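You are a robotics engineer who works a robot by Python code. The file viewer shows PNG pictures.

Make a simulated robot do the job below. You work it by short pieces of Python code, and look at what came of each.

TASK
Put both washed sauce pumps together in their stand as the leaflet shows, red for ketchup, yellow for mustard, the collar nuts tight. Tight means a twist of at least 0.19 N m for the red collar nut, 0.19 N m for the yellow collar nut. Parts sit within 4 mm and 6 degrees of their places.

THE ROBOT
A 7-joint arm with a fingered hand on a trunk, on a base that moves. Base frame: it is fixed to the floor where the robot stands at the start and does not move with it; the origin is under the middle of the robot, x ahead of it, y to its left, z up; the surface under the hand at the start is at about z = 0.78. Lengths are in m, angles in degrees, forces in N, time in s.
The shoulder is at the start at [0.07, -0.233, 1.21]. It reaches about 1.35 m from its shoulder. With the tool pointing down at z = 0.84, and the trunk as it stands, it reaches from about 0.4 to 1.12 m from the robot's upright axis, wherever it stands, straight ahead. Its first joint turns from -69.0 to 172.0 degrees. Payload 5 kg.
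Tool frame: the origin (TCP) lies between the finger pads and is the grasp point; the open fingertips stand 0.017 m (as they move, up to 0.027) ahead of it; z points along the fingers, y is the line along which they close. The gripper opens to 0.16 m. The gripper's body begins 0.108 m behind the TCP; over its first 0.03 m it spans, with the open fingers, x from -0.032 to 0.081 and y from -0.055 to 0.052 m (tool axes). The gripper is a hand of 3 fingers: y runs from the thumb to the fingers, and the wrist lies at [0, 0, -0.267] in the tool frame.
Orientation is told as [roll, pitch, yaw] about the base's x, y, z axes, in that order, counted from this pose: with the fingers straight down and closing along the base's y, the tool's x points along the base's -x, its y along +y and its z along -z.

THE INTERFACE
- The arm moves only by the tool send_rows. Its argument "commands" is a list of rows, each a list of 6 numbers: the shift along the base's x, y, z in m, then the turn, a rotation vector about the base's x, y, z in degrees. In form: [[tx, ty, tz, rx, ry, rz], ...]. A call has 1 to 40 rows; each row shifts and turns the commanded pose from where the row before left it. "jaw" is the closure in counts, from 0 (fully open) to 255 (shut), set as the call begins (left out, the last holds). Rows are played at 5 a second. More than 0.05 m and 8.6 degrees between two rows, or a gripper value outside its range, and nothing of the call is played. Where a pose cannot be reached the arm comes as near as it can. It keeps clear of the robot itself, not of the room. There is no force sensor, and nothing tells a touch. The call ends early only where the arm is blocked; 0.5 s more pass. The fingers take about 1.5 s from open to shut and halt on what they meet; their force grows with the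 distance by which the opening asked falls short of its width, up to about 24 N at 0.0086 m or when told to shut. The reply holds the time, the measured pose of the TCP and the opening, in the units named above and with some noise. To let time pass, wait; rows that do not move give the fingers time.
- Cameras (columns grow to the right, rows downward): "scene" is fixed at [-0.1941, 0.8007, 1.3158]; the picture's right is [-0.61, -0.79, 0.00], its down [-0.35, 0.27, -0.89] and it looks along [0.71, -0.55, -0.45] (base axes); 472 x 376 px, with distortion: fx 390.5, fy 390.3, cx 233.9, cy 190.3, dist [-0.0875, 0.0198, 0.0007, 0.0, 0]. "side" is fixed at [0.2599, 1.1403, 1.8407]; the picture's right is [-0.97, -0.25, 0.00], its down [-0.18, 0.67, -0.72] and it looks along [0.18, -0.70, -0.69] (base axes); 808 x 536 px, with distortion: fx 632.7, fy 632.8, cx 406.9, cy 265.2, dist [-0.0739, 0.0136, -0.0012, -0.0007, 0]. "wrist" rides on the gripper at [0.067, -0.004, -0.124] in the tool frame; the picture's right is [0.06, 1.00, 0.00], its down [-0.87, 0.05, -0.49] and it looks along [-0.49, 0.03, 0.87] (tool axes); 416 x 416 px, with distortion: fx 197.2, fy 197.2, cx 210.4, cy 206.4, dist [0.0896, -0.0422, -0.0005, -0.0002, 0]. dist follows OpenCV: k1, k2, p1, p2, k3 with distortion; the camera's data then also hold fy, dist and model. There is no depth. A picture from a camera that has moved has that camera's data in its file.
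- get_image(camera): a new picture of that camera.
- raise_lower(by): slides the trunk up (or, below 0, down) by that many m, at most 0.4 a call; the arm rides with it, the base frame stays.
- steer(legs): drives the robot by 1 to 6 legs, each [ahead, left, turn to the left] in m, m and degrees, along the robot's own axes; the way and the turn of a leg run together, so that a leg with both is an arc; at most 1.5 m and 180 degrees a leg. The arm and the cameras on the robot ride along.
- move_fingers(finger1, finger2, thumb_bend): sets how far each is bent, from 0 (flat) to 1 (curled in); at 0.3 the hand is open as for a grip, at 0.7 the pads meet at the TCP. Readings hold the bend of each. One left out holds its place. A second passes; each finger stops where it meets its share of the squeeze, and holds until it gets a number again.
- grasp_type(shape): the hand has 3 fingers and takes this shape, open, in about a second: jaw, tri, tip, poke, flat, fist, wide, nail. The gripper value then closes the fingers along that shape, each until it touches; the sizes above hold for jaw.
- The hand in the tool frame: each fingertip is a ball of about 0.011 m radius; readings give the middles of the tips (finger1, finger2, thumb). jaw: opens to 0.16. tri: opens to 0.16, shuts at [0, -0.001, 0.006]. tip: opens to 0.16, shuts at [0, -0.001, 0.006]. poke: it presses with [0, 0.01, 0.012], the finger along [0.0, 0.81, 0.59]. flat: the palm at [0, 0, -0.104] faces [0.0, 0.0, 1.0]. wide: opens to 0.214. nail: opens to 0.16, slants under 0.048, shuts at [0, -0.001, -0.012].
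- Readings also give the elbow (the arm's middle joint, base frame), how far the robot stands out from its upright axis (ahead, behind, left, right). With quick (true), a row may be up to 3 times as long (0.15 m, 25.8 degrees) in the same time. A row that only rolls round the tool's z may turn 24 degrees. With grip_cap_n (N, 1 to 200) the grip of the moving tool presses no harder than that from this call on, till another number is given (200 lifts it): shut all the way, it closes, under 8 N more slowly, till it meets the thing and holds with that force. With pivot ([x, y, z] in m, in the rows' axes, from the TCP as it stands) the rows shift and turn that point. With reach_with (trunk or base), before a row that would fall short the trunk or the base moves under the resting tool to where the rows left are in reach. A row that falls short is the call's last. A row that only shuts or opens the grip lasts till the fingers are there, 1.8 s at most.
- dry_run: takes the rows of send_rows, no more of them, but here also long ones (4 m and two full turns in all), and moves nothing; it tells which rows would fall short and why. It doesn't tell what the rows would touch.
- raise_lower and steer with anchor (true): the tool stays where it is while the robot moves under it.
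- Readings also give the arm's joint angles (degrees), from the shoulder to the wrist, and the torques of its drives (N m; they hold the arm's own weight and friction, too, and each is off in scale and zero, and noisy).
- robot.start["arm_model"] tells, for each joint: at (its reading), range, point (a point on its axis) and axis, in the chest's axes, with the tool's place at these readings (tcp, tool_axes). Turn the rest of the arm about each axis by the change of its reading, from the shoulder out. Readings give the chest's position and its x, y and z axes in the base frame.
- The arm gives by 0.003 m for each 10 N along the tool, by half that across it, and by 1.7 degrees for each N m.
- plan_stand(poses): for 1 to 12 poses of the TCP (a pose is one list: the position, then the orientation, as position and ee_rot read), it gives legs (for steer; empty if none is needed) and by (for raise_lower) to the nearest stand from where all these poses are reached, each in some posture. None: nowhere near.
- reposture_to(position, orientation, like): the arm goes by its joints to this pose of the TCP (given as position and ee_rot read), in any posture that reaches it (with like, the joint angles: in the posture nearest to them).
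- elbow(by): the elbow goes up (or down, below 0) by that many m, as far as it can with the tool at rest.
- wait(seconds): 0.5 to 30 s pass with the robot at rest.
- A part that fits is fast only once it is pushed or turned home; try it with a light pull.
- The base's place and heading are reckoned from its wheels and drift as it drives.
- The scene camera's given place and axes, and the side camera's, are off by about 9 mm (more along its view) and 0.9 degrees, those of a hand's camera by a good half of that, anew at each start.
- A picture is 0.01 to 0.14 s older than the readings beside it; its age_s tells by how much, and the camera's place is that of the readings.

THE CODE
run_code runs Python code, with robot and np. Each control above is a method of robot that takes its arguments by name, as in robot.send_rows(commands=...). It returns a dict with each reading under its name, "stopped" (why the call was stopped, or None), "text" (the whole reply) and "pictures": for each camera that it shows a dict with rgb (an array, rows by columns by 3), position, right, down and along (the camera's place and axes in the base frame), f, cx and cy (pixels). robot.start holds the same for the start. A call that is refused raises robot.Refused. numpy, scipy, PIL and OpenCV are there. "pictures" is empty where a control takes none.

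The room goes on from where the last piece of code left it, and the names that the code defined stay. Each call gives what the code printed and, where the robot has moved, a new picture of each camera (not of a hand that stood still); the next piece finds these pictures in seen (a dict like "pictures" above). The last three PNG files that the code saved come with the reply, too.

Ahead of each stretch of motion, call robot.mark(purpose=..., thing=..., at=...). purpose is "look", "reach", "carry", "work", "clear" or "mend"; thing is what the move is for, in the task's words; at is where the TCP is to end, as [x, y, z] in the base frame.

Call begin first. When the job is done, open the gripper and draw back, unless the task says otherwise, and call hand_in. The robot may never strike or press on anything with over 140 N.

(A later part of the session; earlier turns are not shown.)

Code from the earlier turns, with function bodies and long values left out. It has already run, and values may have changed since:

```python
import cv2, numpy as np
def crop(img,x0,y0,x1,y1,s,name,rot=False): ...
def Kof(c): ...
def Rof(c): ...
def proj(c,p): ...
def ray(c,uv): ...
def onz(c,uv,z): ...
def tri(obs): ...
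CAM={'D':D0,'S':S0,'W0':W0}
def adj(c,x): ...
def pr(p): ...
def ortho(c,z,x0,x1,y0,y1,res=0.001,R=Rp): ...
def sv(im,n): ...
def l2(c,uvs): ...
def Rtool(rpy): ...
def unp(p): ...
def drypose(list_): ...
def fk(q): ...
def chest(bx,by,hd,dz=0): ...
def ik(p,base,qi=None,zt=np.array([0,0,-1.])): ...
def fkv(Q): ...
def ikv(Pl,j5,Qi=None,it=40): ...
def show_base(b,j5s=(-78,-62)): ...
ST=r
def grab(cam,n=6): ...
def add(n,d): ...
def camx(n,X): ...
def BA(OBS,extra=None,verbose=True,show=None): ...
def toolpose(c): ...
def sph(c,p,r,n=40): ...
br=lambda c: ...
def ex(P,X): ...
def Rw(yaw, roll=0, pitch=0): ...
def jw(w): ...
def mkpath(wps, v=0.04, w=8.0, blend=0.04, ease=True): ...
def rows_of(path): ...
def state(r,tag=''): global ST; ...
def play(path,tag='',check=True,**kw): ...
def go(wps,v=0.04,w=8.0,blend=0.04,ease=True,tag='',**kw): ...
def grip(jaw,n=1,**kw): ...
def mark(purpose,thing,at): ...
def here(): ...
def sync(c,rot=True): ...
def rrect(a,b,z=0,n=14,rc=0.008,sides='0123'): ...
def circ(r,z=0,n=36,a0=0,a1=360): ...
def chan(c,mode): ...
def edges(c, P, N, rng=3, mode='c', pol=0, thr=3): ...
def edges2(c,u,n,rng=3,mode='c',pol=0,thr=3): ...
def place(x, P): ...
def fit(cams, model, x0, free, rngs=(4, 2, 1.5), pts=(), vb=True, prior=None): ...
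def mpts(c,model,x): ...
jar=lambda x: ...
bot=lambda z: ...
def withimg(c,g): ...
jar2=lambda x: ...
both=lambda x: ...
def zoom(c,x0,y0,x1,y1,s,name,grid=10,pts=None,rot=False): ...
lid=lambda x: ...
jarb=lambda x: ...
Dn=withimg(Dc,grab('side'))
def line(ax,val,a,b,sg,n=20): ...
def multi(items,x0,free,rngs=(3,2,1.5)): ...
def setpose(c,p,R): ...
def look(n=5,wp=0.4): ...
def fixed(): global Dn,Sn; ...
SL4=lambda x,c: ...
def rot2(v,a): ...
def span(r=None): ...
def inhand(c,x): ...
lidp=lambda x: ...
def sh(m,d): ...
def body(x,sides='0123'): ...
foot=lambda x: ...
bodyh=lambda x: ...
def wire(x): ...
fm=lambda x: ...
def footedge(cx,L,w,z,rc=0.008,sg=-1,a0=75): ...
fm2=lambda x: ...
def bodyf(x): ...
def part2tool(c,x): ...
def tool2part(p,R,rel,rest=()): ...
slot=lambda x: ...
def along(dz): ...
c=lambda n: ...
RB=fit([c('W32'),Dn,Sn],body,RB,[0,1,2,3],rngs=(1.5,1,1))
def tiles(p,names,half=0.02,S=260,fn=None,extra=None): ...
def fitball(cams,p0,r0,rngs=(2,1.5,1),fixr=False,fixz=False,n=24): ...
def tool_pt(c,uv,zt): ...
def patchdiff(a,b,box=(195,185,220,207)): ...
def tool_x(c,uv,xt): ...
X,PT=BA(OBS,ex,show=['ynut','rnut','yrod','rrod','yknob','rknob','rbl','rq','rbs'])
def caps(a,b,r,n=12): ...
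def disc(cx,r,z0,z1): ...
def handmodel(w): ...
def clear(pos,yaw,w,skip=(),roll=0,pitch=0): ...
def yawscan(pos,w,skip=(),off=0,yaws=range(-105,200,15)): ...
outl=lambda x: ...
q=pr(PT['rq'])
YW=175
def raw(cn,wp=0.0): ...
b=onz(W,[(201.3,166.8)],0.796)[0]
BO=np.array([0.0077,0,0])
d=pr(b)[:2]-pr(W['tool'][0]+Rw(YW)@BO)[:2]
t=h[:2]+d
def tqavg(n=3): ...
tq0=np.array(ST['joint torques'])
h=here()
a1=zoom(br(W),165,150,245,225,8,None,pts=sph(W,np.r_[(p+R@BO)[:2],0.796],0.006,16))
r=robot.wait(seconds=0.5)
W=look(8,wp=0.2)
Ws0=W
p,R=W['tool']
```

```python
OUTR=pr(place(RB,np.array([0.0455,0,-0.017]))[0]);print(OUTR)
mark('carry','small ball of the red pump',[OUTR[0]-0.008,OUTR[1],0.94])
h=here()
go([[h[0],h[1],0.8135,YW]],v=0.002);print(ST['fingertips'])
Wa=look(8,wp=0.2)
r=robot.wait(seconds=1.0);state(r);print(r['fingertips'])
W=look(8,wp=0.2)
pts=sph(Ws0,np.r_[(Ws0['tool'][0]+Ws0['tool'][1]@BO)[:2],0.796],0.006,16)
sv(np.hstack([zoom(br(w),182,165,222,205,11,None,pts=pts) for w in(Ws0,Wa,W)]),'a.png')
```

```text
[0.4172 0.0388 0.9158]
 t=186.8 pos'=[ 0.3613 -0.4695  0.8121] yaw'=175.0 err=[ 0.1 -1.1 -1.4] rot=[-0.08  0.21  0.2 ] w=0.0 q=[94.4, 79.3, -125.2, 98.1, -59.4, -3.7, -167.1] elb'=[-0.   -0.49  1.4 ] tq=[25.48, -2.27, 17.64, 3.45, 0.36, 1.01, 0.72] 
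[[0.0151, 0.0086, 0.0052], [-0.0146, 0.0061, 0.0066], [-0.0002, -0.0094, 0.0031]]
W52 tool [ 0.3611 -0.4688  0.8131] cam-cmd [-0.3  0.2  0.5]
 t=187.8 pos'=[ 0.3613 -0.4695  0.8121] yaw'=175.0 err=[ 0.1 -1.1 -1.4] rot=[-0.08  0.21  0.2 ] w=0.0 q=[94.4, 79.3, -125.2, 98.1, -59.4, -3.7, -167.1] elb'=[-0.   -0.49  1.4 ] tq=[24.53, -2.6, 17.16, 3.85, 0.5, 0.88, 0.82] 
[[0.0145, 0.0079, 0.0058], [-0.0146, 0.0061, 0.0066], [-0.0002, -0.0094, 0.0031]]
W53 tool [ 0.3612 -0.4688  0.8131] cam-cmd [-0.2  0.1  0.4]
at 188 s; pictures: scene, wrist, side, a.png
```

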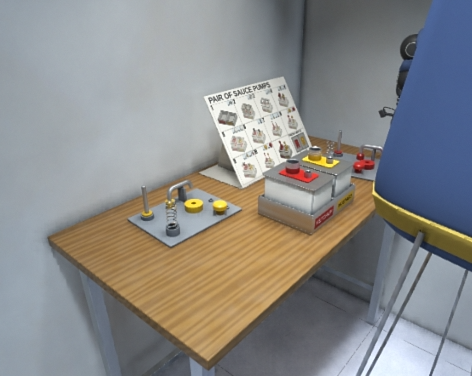

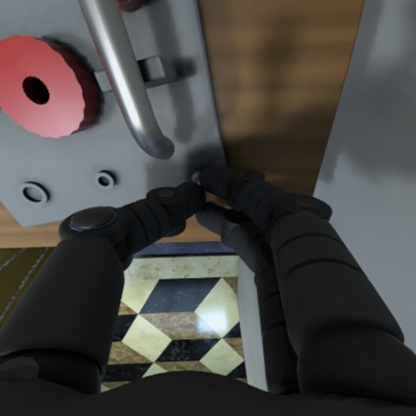

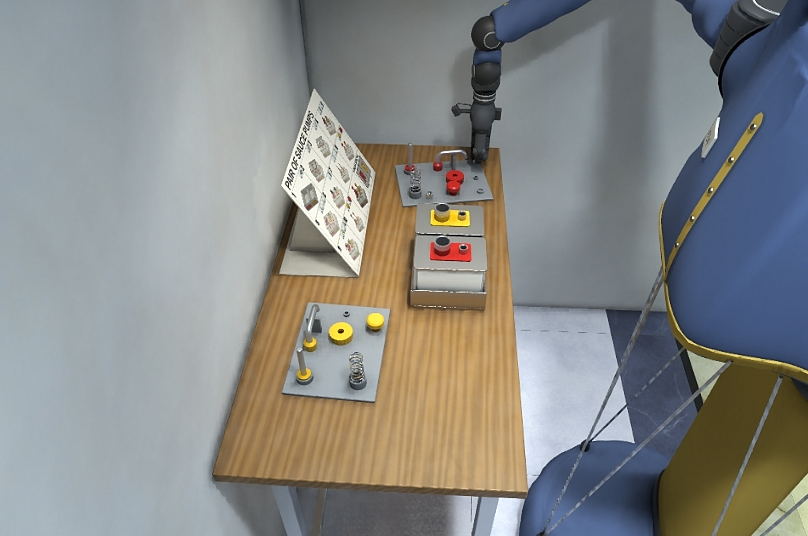

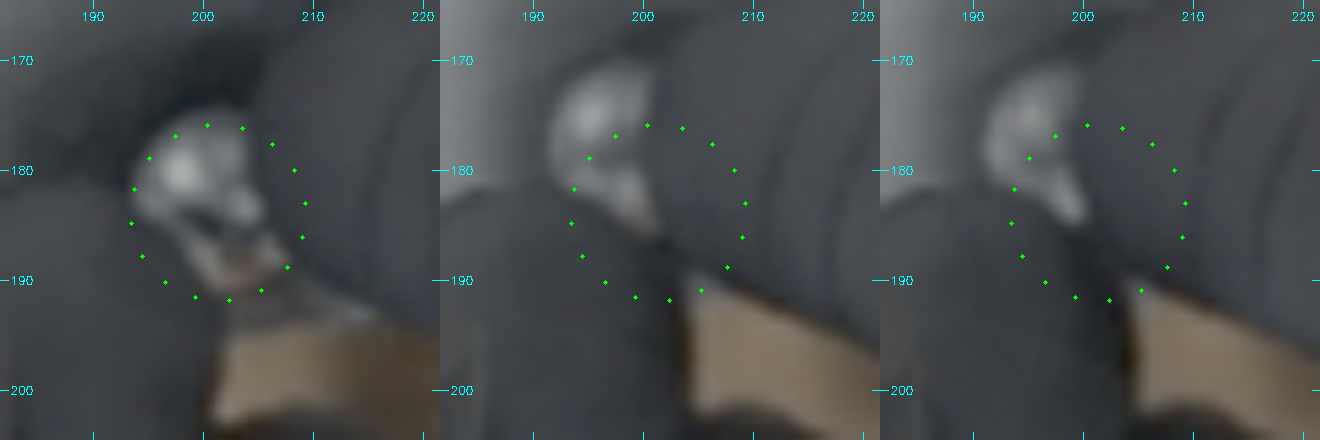

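```python
h=here()
mark('mend','small ball of the red pump',[h[0],h[1],0.80])
go([[h[0]-0.002,h[1],0.875,YW]],v=0.025,jaw=jw(0.02))
r=robot.grasp_type(shape='nail');print(r['text'])
r=go([[h[0],h[1],0.868,YW]],jaw=jw(0.024));r=grip(jw(0.024));print(r['text'])
W=look(10,wp=0.2);fixed()
zoom(br(W),100,130,320,270,6,'a.png')
zoom(br(Dn),455,105,505,175,14,'b.png')
```

```text
t=189.2 pos'=[ 0.3612 -0.4682  0.8741] yaw'=175.0 err=[ 2.   0.2 -0.9] rot=[-0.09  0.11  0.2 ] w=0.0177 q=[98.4, 82.5, -121.2, 101.4, -67.5, -3.7, -166.7] elb'=[-0.03 -0.49  1.4 ] tq=[23.21, -6.06, 18.44, 3.91, 0.35, 0.97, 0.76] 
t: 190.1
position: [0.4478, -0.386, 0.8739]
ee_rot: [0.1, -0.2, -173.2]
grip_width: 0.1591
shape: nail
bend: [0.31, 0.31, 0.32]
fingertips: [[0.0145, 0.0881, 0.0071], [-0.0149, 0.0883, 0.0068], [-0.0001, -0.0883, 0.0058]]
joint angles: [98.4, 82.4, -121.2, 101.4, -67.5, -3.7, -166.7]
joint torques: [23.99, -6.14, 18.17, 4.31, 0.46, 0.87, 0.76]
elbow: [0.0676, -0.4913, 1.4048]
trunk travel left (down, up): [-0.8, 0.14]
robot x, y, heading: [-0.1385, 0.2903, 2.3]
stands out: [0.649, 0.28, 0.28, 0.874]
chest position: [-0.1321, 0.2785, 1.409]
chest axes: [[0.9994, 0.0359, -0.0027], [-0.0358, 0.9993, 0.0065], [0.0029, -0.0064, 1.0]]
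 t=190.8 pos'=[ 0.3619 -0.4688  0.8665] yaw'=175.0 err=[ 0.7 -0.4 -1.5] rot=[-0.07  0.31  0.2 ] w=0.1291 q=[97.8, 82.0, -121.4, 100.8, -66.7, -3.6, -166.8] elb'=[-0.03 -0.5   1.4 ] tq=[24.21, -5.26, 18.12, 4.07, 0.56, 0.82, 0.85] 
grip t=191.8 pos'=[ 0.3616 -0.4684  0.8666] yaw'=175.0 err=[ 0.4  0.  -1.4] rot=[-0.08  0.21  0.2 ] w=0.0552 q=[97.8, 82.0, -121.3, 100.9, -66.7, -3.7, -166.8] elb'=[-0.03 -0.49  1.4 ] tq=[23.4, -5.53, 18.33, 3.7, 0.5, 0.91, 0.82] 
   tips [[0.0157, 0.0307, -0.011], [-0.0153, 0.0327, -0.0101], [-0.0003, -0.0467, 0.0031]] [0.64, 0.63, 0.5]
t: 191.8
position: [0.4484, -0.3861, 0.8666]
ee_rot: [0.1, -0.2, -173.2]
grip_width: 0.0552
shape: nail
bend: [0.64, 0.63, 0.5]
fingertips: [[0.0157, 0.0307, -0.011], [-0.0153, 0.0327, -0.0101], [-0.0003, -0.0467, 0.0031]]
joint angles: [97.8, 82.0, -121.3, 100.9, -66.7, -3.7, -166.8]
joint torques: [23.4, -5.53, 18.33, 3.7, 0.5, 0.91, 0.82]
elbow: [0.0718, -0.4891, 1.405]
joints allow a turn about the tool's z of: [340.0, 0.0]
trunk travel left (down, up): [-0.8, 0.14]
robot x, y, heading: [-0.1385, 0.2903, 2.3]
stands out: [0.651, 0.28, 0.28, 0.873]
chest position: [-0.1321, 0.2785, 1.409]
chest axes: [[0.9994, 0.0359, -0.0027], [-0.0358, 0.9993, 0.0065], [0.0029, -0.0064, 1.0]]
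W54 tool [ 0.3616 -0.4679  0.8668] cam-cmd [ 0.6  1.1 -1.5]
at 192 s; pictures: scene, wrist, side, a.png, b.png
```

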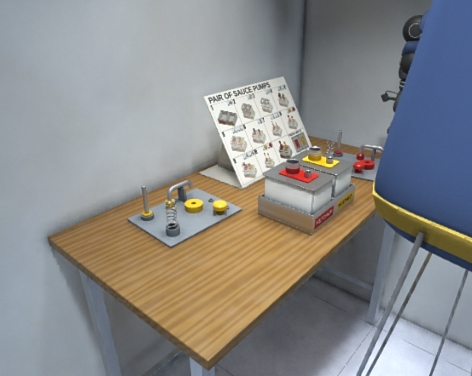

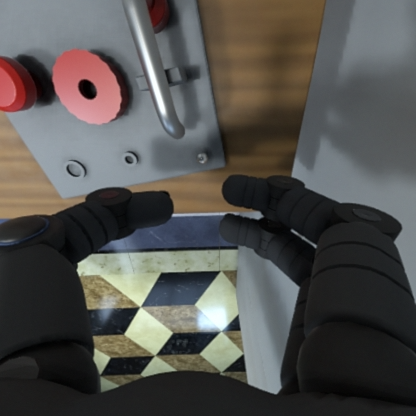

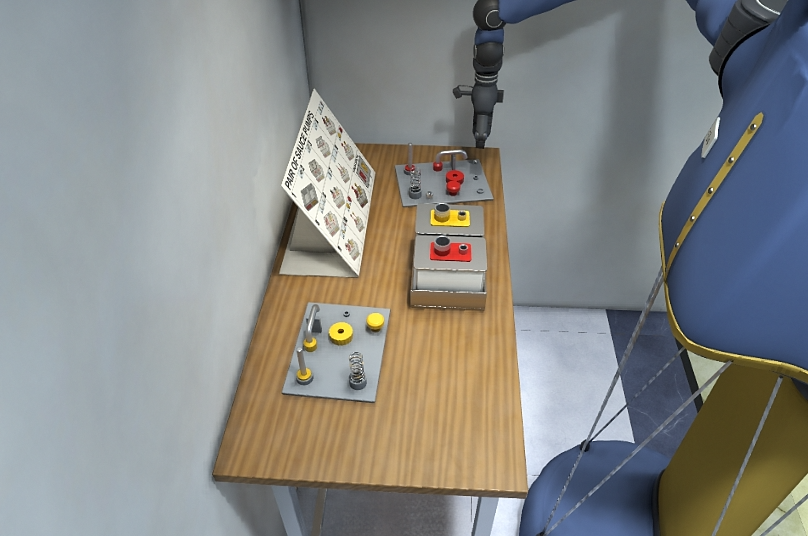

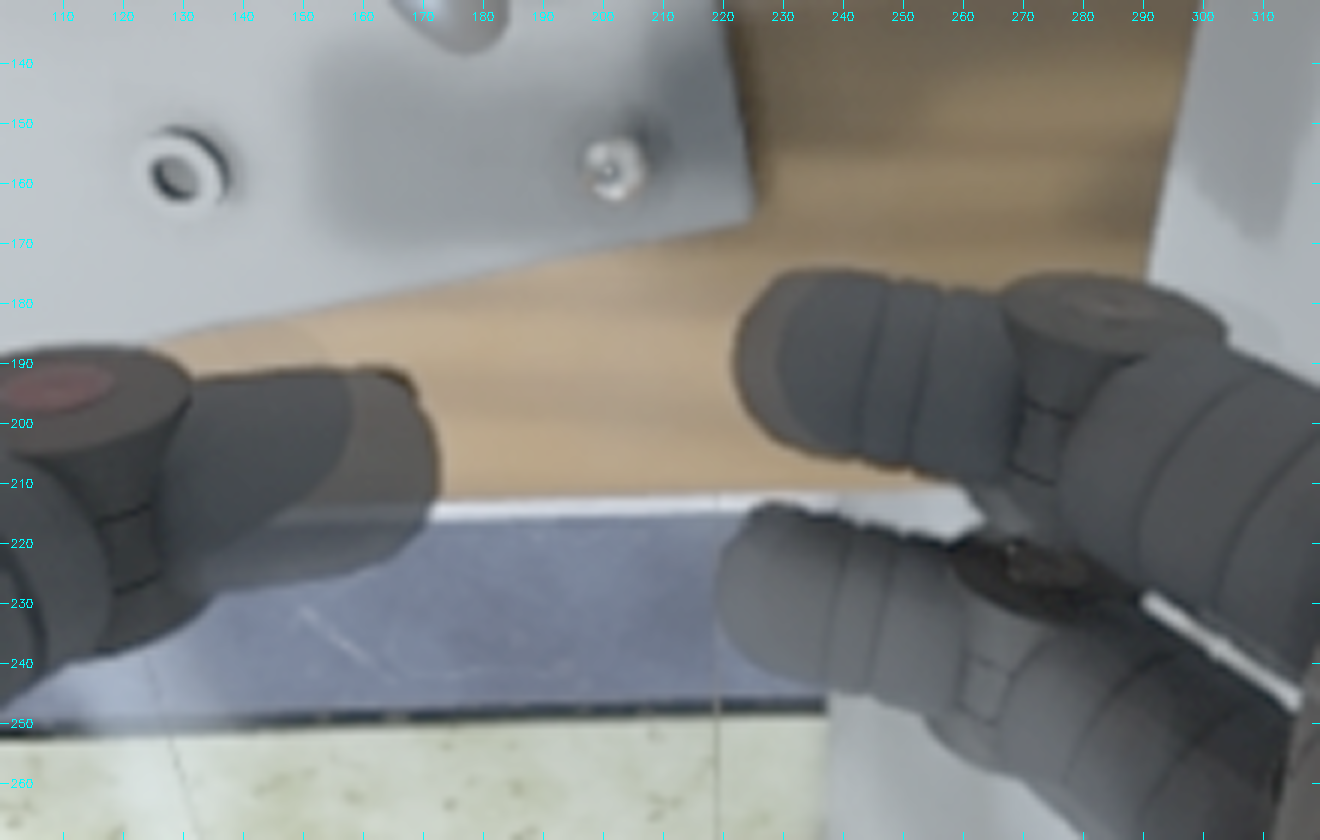

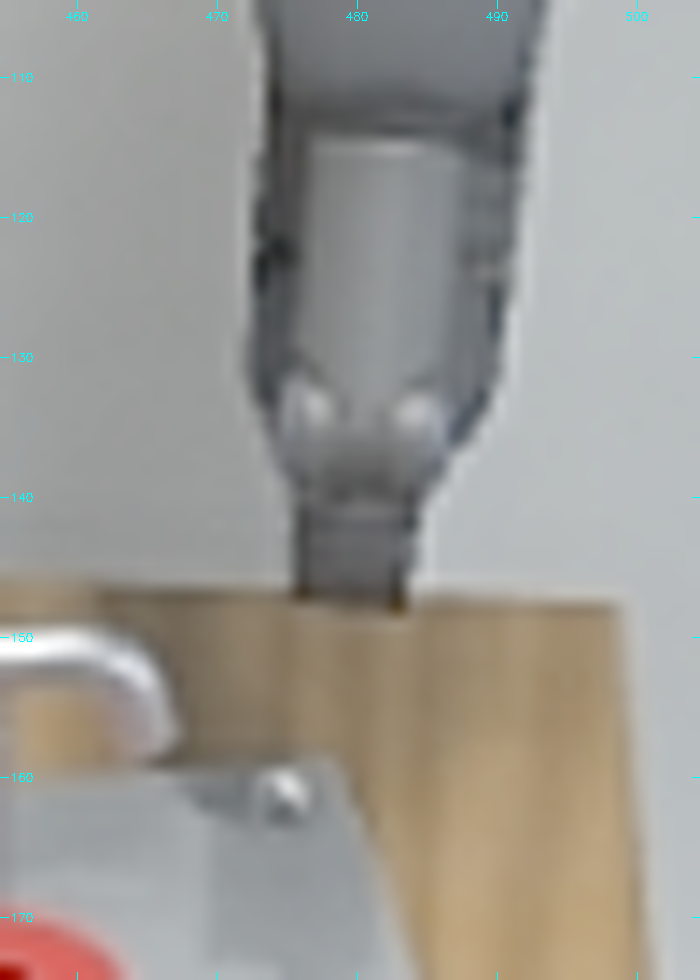

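```python
r=robot.wait(seconds=0.5)
print(r['text'])
```

```text
t: 192.9
position: [0.4484, -0.3861, 0.8666]
ee_rot: [0.1, -0.2, -173.2]
grip_width: 0.0243
shape: nail
bend: [0.7, 0.7, 0.54]
fingertips: [[0.0155, 0.0214, -0.011], [-0.0153, 0.0213, -0.0125], [-0.0002, -0.0245, -0.0144]]
joint angles: [97.8, 82.0, -121.3, 100.9, -66.7, -3.7, -166.8]
joint torques: [23.91, -5.74, 18.58, 3.93, 0.43, 0.95, 0.81]
elbow: [0.0718, -0.4891, 1.405]
trunk travel left (down, up): [-0.8, 0.14]
robot x, y, heading: [-0.1385, 0.2903, 2.3]
stands out: [0.651, 0.28, 0.28, 0.873]
chest position: [-0.1321, 0.2785, 1.409]
chest axes: [[0.9994, 0.0359, -0.0027], [-0.0358, 0.9993, 0.0065], [0.0029, -0.0064, 1.0]]
at 193 s; pictures: scene, wrist, side
```

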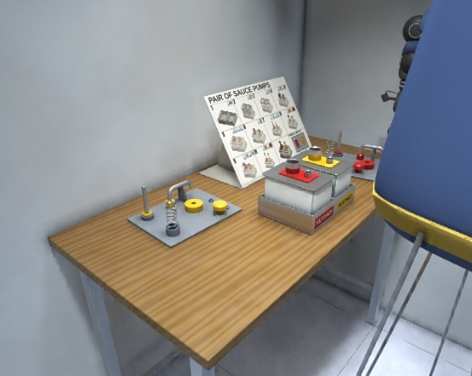

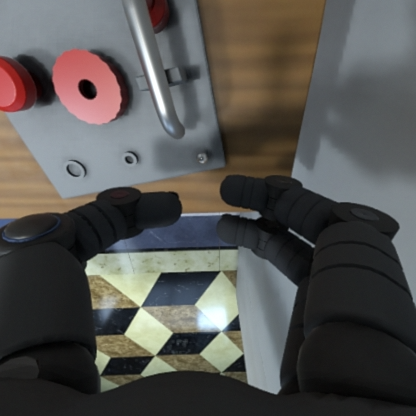

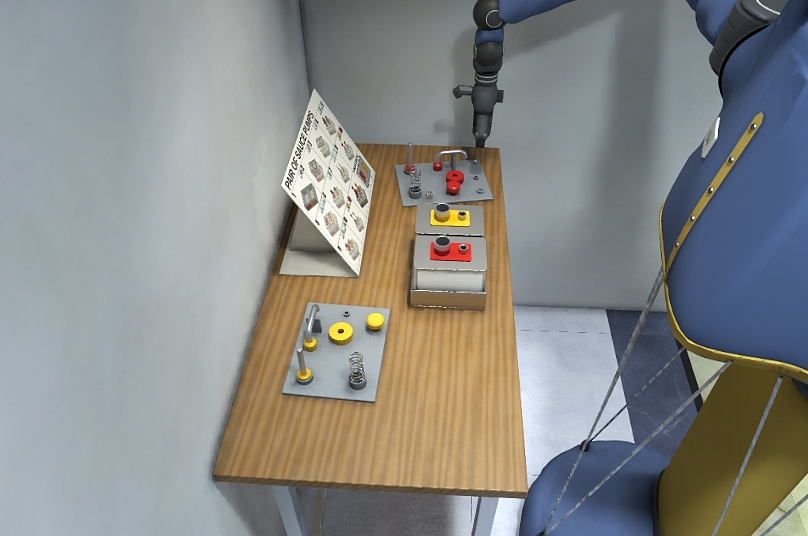

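```python
r=robot.wait(seconds=0.5);state(r)
cw=look(8)
zoom(br(cw) if False else cw,120,140,320,280,6,'a.png')
g=np.clip((cw['rgb'].astype(float)/255)**0.45*255,0,255).astype(np.uint8)
zoom(g,120,140,320,280,6,'b.png')
```

```text
t=193.4 pos'=[ 0.3616 -0.4684  0.8666] yaw'=175.0 err=[ 0.4  0.  -1.4] rot=[-0.08  0.21  0.2 ] w=0.0242 q=[97.8, 82.0, -121.3, 100.9, -66.7, -3.7, -166.8] elb'=[-0.03 -0.49  1.4 ] tq=[23.85, -5.67, 18.58, 4.04, 0.46, 0.9, 0.83] 
W55 tool [ 0.3615 -0.4681  0.8671] cam-cmd [ 0.6  1.1 -1.5]
at 193 s; pictures: scene, wrist, side, a.png, b.png
```

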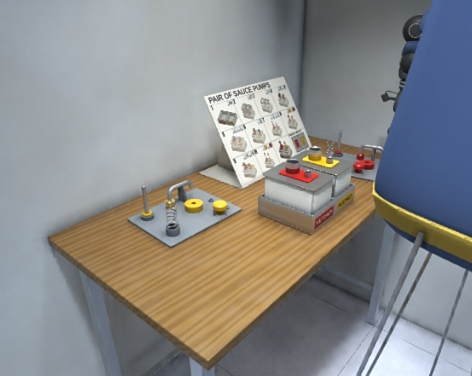

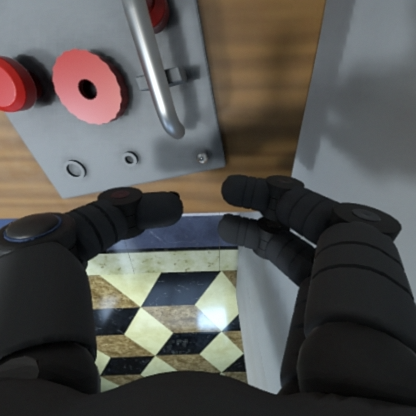

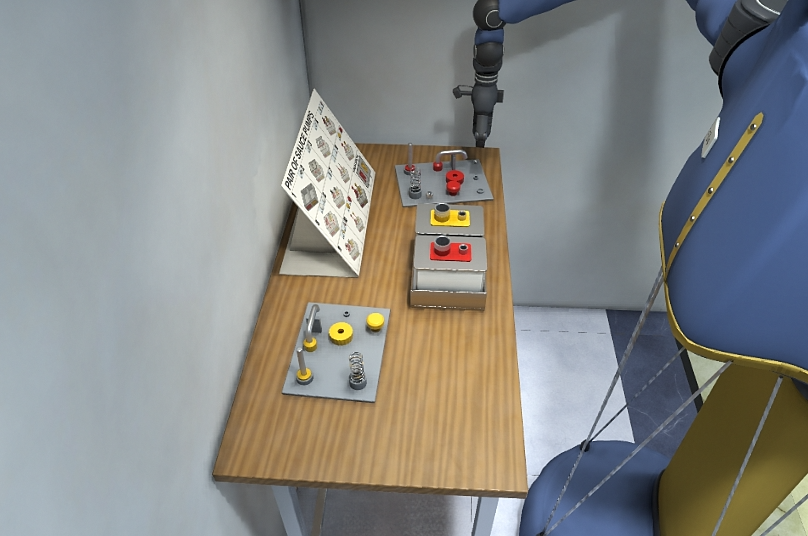

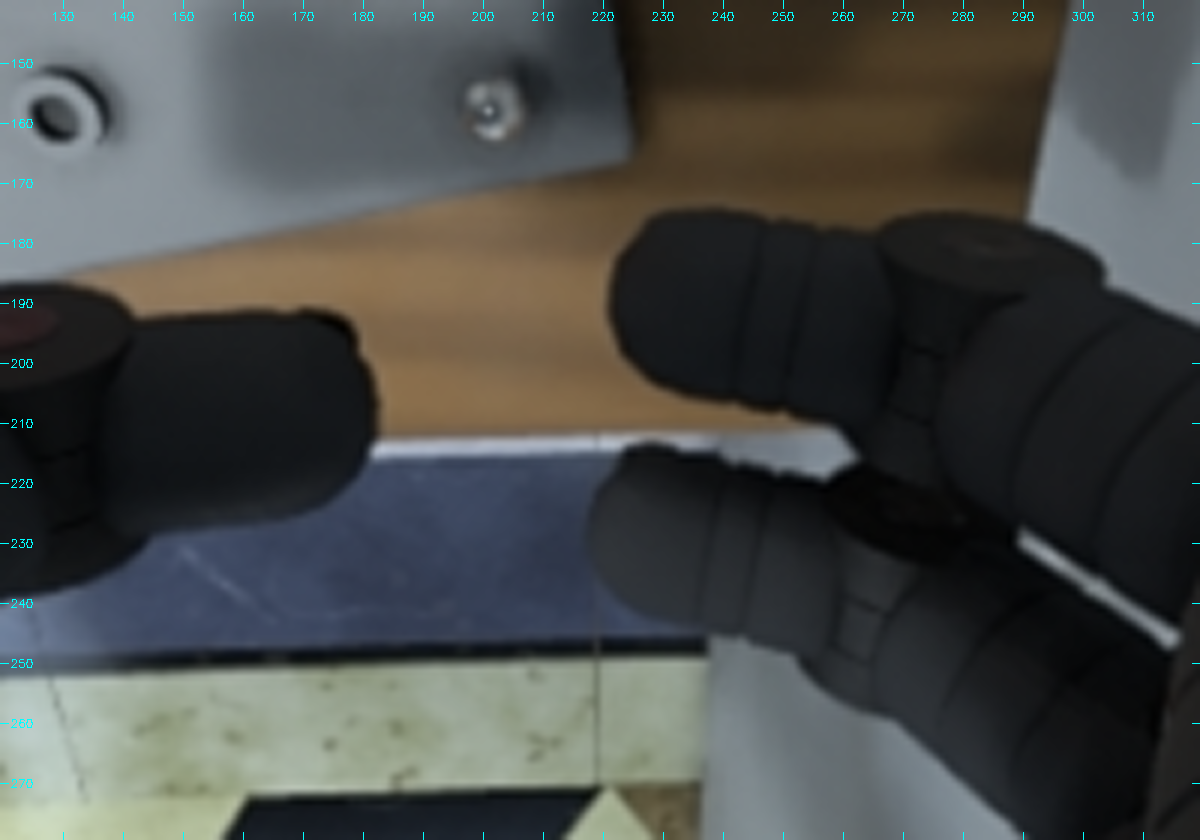

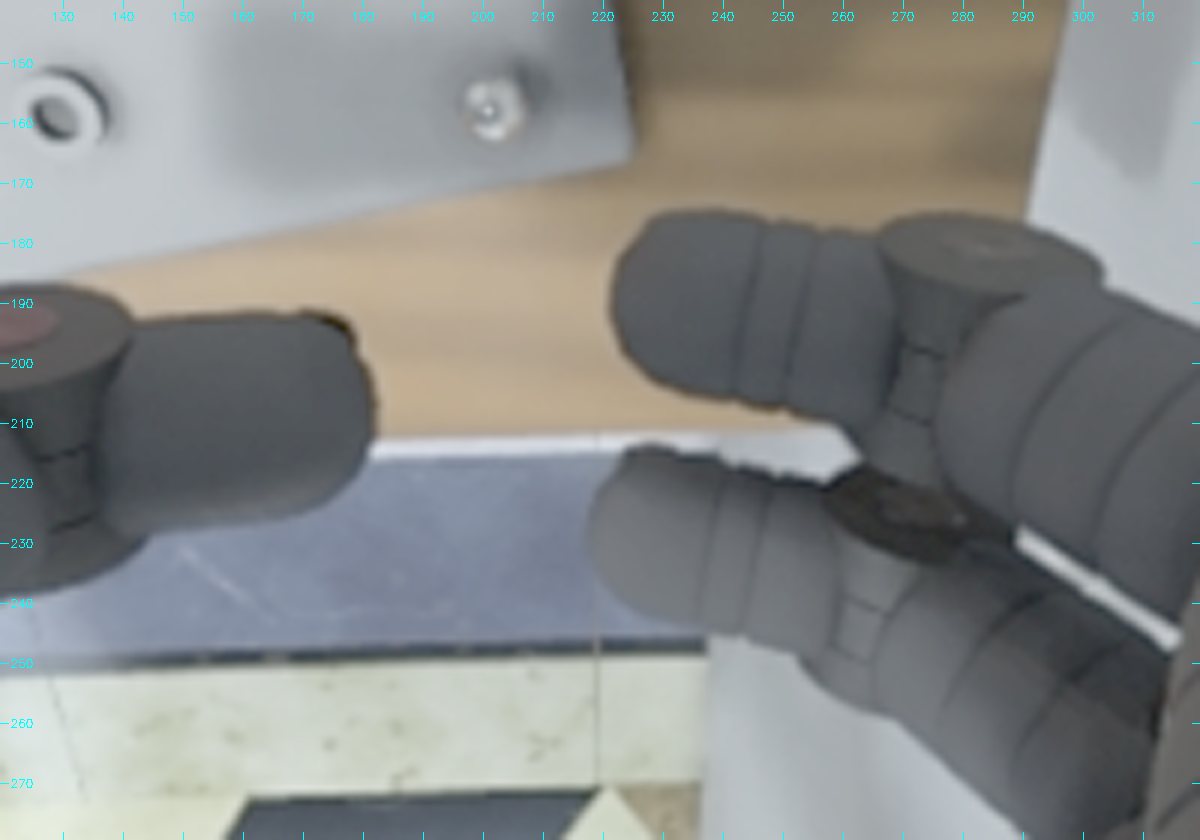

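```python
for uv in [(177,193),(172,191),(179,197),(226,214),(230,213.5)]:
    print(uv,[ (tool_pt(cw,uv,z)*1000).round(1) for z in (-0.006,-0.003,0.0,0.003)])
print(ST['fingertips'])
p,R=cw['tool']
pts=np.vstack([sph(cw,p+R@np.array(t),r_,40) for t,r_ in zip(ST['fingertips'],(0.011,0.011,0.012))])
g=np.clip((cw['rgb'].astype(float)/255)**0.45*255,0,255).astype(np.uint8)
zoom(g,150,165,260,255,11,'b.png',pts=pts)
xb=fitball([cw],unp([0.3695,-0.469,0.796]),0.006,fixr=True,fixz=True)
```

```text
(177, 193) [array([  7.4, -16. ,  -6. ]), array([  5.9, -16.4,  -3. ]), array([  4.4, -16.9,   0. ]), array([  2.9, -17.4,   3. ])]
(172, 191) [array([  8.7, -19.3,  -6. ]), array([  7.3, -19.8,  -3. ]), array([  5.8, -20.4,   0. ]), array([  4.3, -20.9,   3. ])]
(179, 197) [array([  4.4, -14.7,  -6. ]), array([  2.9, -15.1,  -3. ]), array([  1.3, -15.5,   0. ]), array([ -0.3, -16. ,   3. ])]
(226, 214) [array([-7.5, 19. , -6. ]), array([-9.4, 19.4, -3. ]), array([-11.3,  19.8,   0. ]), array([-13.1,  20.2,   3. ])]
(230, 213.5) [array([-7. , 21.8, -6. ]), array([-8.8, 22.3, -3. ]), array([-10.7,  22.8,   0. ]), array([-12.5,  23.2,   3. ])]
[[0.0151, 0.0239, -0.0124], [-0.0151, 0.0233, -0.012], [0.0, -0.0236, -0.0126]]
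ball [ 0.3713 -0.469   0.796 ] 0.006 med 0.29 18
at 193 s; pictures: b.png
```

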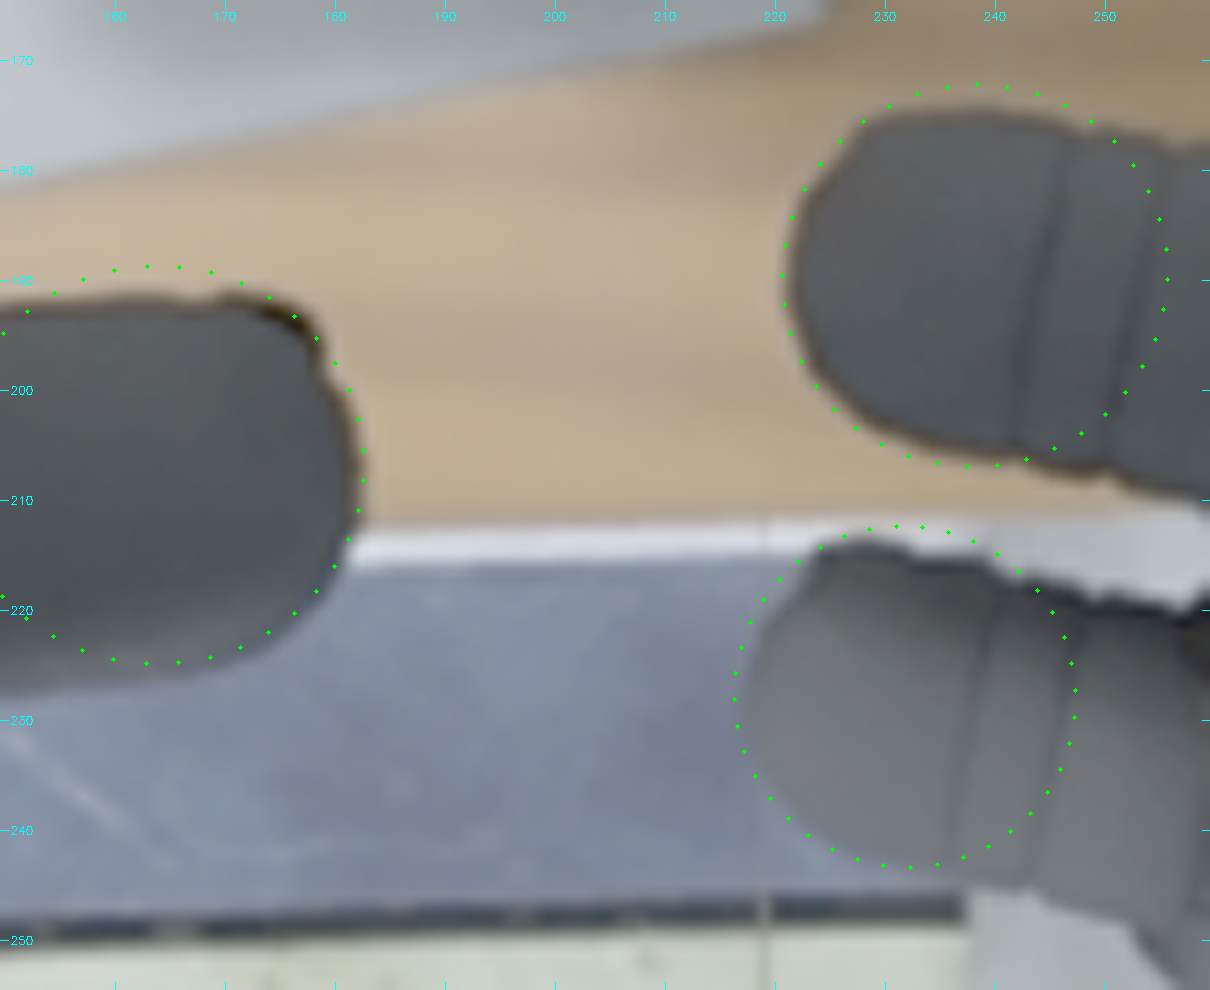

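```python
mark('mend','small ball of the red pump',[0.3629,-0.4683,0.792])
go([[0.3627,-0.4683,0.803,175]],v=0.02,grip_cap_n=5)
cw=look(6)
xb=fitball([cw],unp([0.3705,-0.469,0.796]),0.006,fixr=True,fixz=True)
p,R=cw['tool'];print('ball in tool',(R.T@(xb[:3]-p)*1000).round(1),ST['fingertips'])
g=np.clip((cw['rgb'].astype(float)/255)**0.6*255,0,255).astype(np.uint8)
zoom(g,130,140,290,260,7,'b.png',pts=sph(cw,xb[:3],0.006,24))
```

```text
 t=194.9 pos'=[ 0.3633 -0.4693  0.804 ] yaw'=175.0 err=[ 0.6 -1.   1. ] rot=[-0.08  0.21  0.2 ] w=0.0242 q=[91.2, 78.9, -122.6, 97.3, -58.9, -3.9, -167.3] elb'=[ 0.   -0.49  1.4 ] tq=[25.03, 0.32, 17.1, 3.78, 0.49, 0.78, 0.76] 
W56 tool [ 0.363  -0.4686  0.8031] cam-cmd [ 0.2  0.1 -0.8]
ball [ 0.369  -0.4678  0.796 ] 0.006 med 0.28 16
ball in tool [ 5.9 -1.3  7.1] [[0.0151, 0.0239, -0.0124], [-0.0151, 0.0233, -0.012], [0.0, -0.0236, -0.0126]]
at 195 s; pictures: scene, wrist, side, b.png
```

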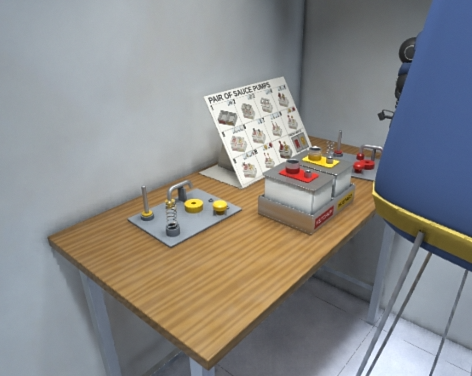

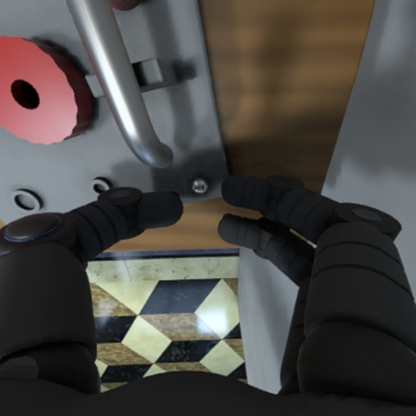

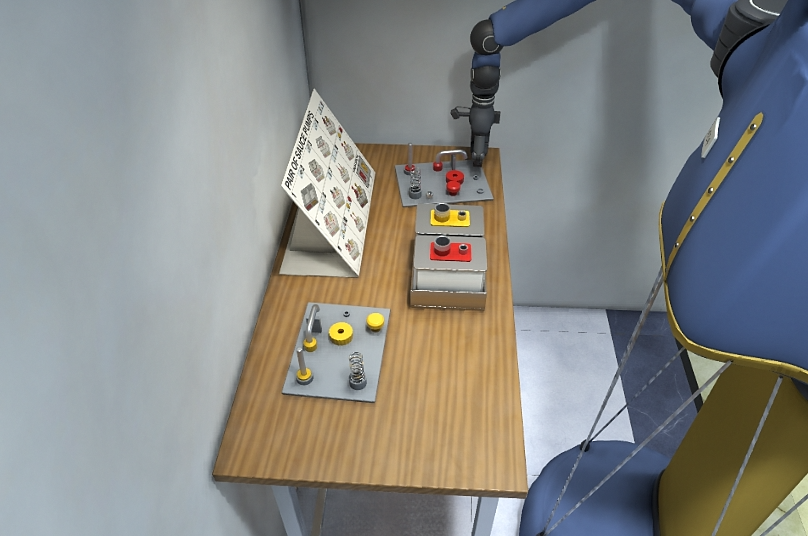

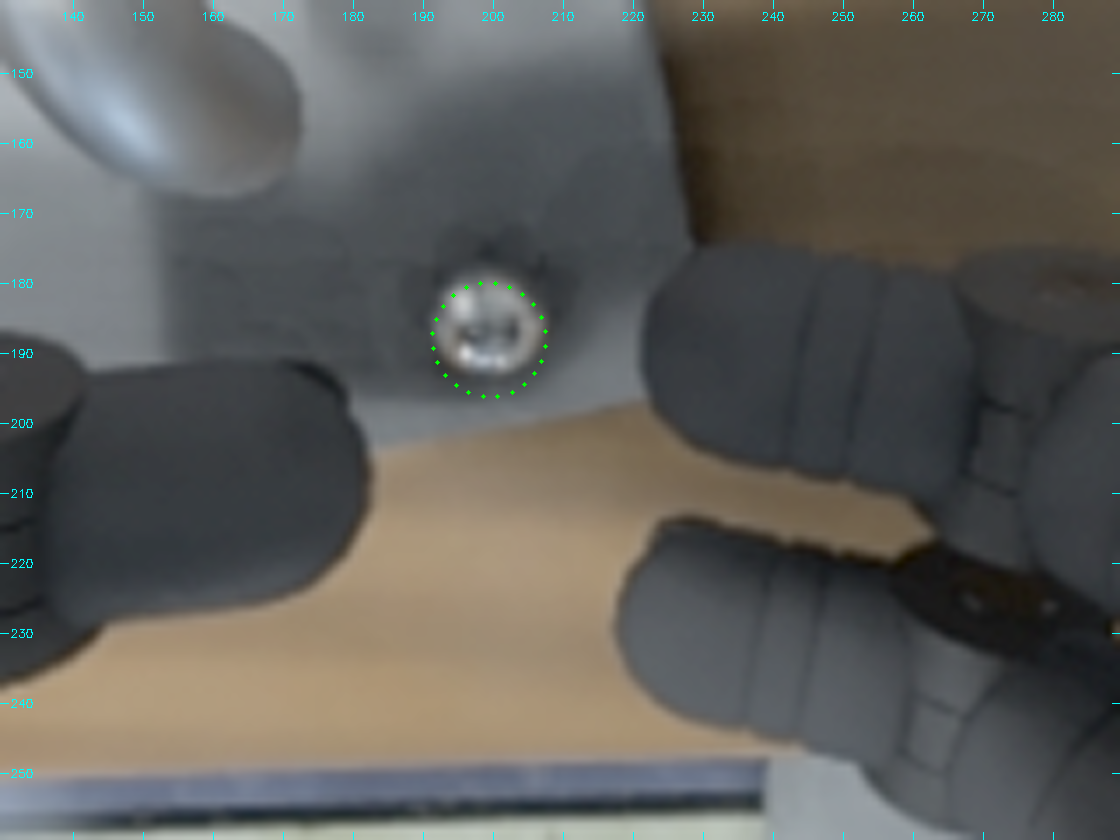

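```python
def tq(n=6):
    return np.mean([robot.get_image(camera='scene')['joint torques'] for _ in range(n)],0).round(2)
try: print(tq())
except Exception as e: print('x',e)
go([[0.3627,-0.4672,0.7935,175]],v=0.006);t0=np.array(ST['joint torques'])
for z in (0.792,0.7908,0.7896,0.7886):
    go([[0.3627,-0.4672,z,175]],v=0.006);d=np.array(ST['joint torques'])-t0;print(z,d.round(2),ST['fingertips'])
    if abs(d[0])>1.0 or abs(d[2])>1.0: break
cw=look(6)
g=np.clip((cw['rgb'].astype(float)/255)**0.6*255,0,255).astype(np.uint8)
zoom(g,130,140,290,260,7,'b.png')
```

```text
x 'joint torques'
 t=196.0 pos'=[ 0.3634 -0.4664  0.7942] yaw'=175.0 err=[0.7 0.8 0.7] rot=[-0.08  0.21  0.2 ] w=0.0242 q=[90.1, 78.4, -122.7, 97.0, -57.8, -4.1, -167.3] elb'=[ 0.   -0.5   1.39] tq=[25.34, 0.76, 16.72, 3.73, 0.51, 0.94, 0.79] 
 t=196.5 pos'=[ 0.3628 -0.4682  0.7927] yaw'=175.0 err=[ 0.1 -1.   0.7] rot=[-0.08  0.21  0.2 ] w=0.0242 q=[90.0, 78.4, -122.8, 96.9, -57.6, -4.0, -167.3] elb'=[ 0.   -0.5   1.39] tq=[25.24, 0.38, 17.23, 3.63, 0.58, 0.88, 0.81] 
0.792 [-0.1  -0.38  0.51 -0.1   0.07 -0.06  0.02] [[0.0151, 0.0239, -0.0124], [-0.0151, 0.0233, -0.012], [0.0, -0.0236, -0.0126]]
 t=197.1 pos'=[ 0.3635 -0.4674  0.7918] yaw'=175.0 err=[ 0.8 -0.2  1. ] rot=[-0.08  0.21  0.2 ] w=0.0242 q=[89.9, 78.3, -122.8, 96.8, -57.5, -4.0, -167.3] elb'=[ 0.01 -0.49  1.39] tq=[25.22, 0.81, 17.08, 3.58, 0.52, 0.93, 0.79] 
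0.7908 [-0.12  0.05  0.36 -0.15  0.01 -0.01  0.  ] [[0.0151, 0.0239, -0.0124], [-0.0151, 0.0233, -0.012], [0.0, -0.0236, -0.0126]]
 t=197.7 pos'=[ 0.3631 -0.4677  0.7891] yaw'=175.0 err=[ 0.4 -0.5 -0.5] rot=[-0.08  0.21  0.2 ] w=0.0242 q=[89.7, 78.3, -122.8, 96.7, -57.3, -4.1, -167.3] elb'=[ 0.01 -0.49  1.39] tq=[25.0, 0.78, 16.79, 3.68, 0.52, 1.0, 0.73] 
0.7896 [-0.34  0.02  0.07 -0.05  0.01  0.06 -0.06] [[0.0151, 0.0239, -0.0124], [-0.0151, 0.0233, -0.012], [0.0, -0.0236, -0.0126]]
 t=198.1 pos'=[ 0.3636 -0.4678  0.7875] yaw'=175.0 err=[ 0.9 -0.6 -1.1] rot=[-0.08  0.21  0.2 ] w=0.0242 q=[89.6, 78.2, -122.8, 96.6, -57.2, -4.0, -167.4] elb'=[ 0.01 -0.5   1.39] tq=[25.53, 0.69, 17.0, 3.74, 0.46, 0.97, 0.76] 
0.7886 [ 0.19 -0.07  0.28  0.01 -0.05  0.03 -0.03] [[0.0151, 0.0239, -0.0124], [-0.0151, 0.0233, -0.012], [0.0, -0.0236, -0.0126]]
W57 tool [ 0.3629 -0.4674  0.7882] cam-cmd [-0.1 -0.1 -0.3]
at 198 s; pictures: scene, wrist, side, b.png
```

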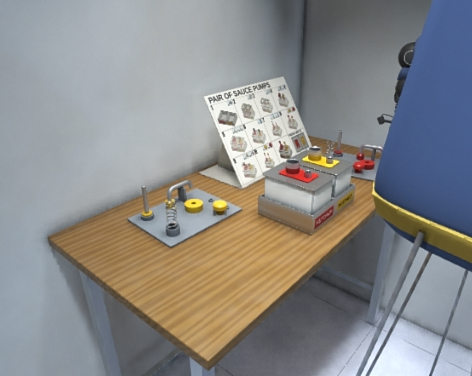

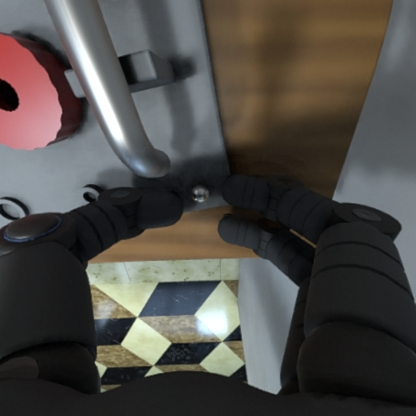

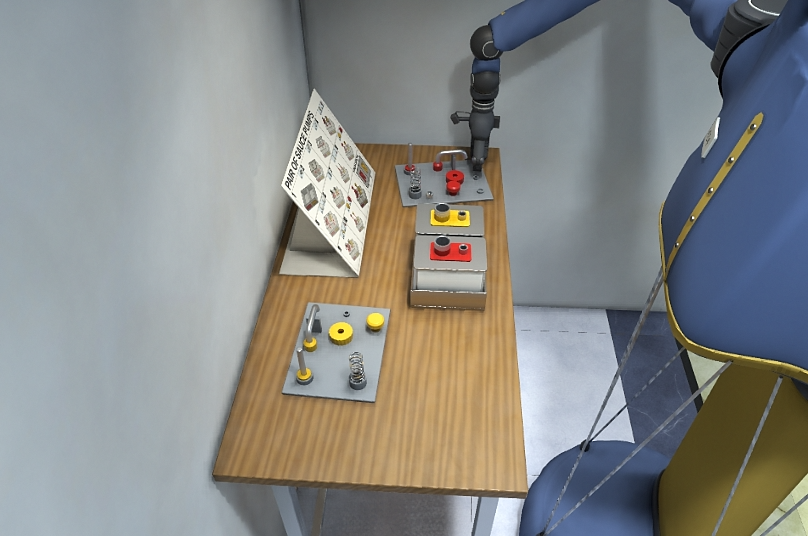

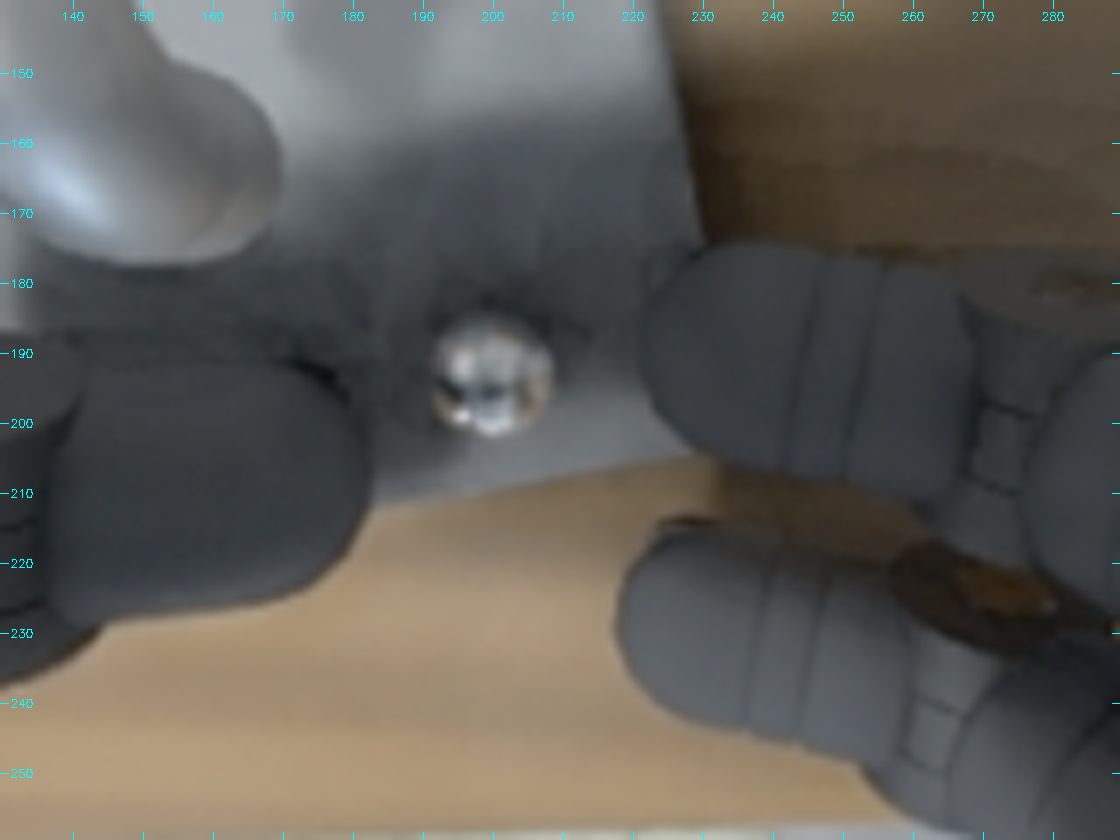

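```python
t0=np.array([25.25,0.7,16.95,3.68,0.52,0.95,0.78])
for z in (0.7874,0.7863,0.7852):
    go([[0.3627,-0.4672,z,175]],v=0.006);d=np.array(ST['joint torques'])-t0;print(z,d.round(2),ST['fingertips'])
    if abs(d[0])>0.8 or abs(d[2])>0.8 or ST['fingertips'][2]!=[0.0,-0.0236,-0.0126]: break
cw=look(6)
print('ball tool',[ (tool_pt(cw,(200,193.5),z)*1000).round(1) for z in (-0.008,-0.01)])
g=np.clip((cw['rgb'].astype(float)/255)**0.6*255,0,255).astype(np.uint8)
zoom(g,130,140,290,260,7,'b.png')
```

```text
t=198.8 pos'=[ 0.3629 -0.4675  0.7863] yaw'=175.0 err=[ 0.2 -0.3 -1.1] rot=[-0.08  0.21  0.2 ] w=0.0242 q=[89.5, 78.1, -122.8, 96.5, -57.0, -4.0, -167.3] elb'=[ 0.01 -0.49  1.39] tq=[24.9, 0.67, 16.97, 4.11, 0.56, 0.94, 0.84] 
0.7874 [-0.35 -0.03  0.02  0.43  0.04 -0.01  0.06] [[0.0151, 0.0239, -0.0124], [-0.0151, 0.0233, -0.012], [0.0, -0.0236, -0.0126]]
 t=199.2 pos'=[ 0.3624 -0.4669  0.7864] yaw'=175.0 err=[-0.3  0.3  0.1] rot=[-0.08  0.21  0.2 ] w=0.0242 q=[89.4, 78.1, -122.8, 96.6, -56.9, -4.1, -167.3] elb'=[ 0.01 -0.49  1.39] tq=[25.5, 1.84, 16.84, 4.35, 0.37, 0.89, 0.78] 
0.7863 [ 0.25  1.14 -0.11  0.67 -0.15 -0.06  0.  ] [[0.0151, 0.0239, -0.0124], [-0.0151, 0.0233, -0.012], [0.0, -0.0236, -0.0126]]
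 t=199.8 pos'=[ 0.3632 -0.468   0.7865] yaw'=175.0 err=[ 0.5 -0.8  1.3] rot=[-0.08  0.21  0.2 ] w=0.0242 q=[89.3, 78.0, -122.8, 96.5, -56.8, -4.0, -167.3] elb'=[ 0.01 -0.49  1.39] tq=[23.95, 1.37, 16.1, 3.27, 0.4, 0.91, 0.77] 
0.7852 [-1.3   0.67 -0.85 -0.41 -0.12 -0.04 -0.01] [[0.0154, 0.0219, -0.0121], [-0.0151, 0.0233, -0.012], [0.0, -0.0236, -0.0126]]
W58 tool [ 0.3625 -0.4671  0.7859] cam-cmd [-1.1  1.2  1.1]
ball tool [array([ 8.9, -0.3, -8. ]), array([  9.9,  -0.3, -10. ])]
at 200 s; pictures: scene, wrist, side, b.png
```

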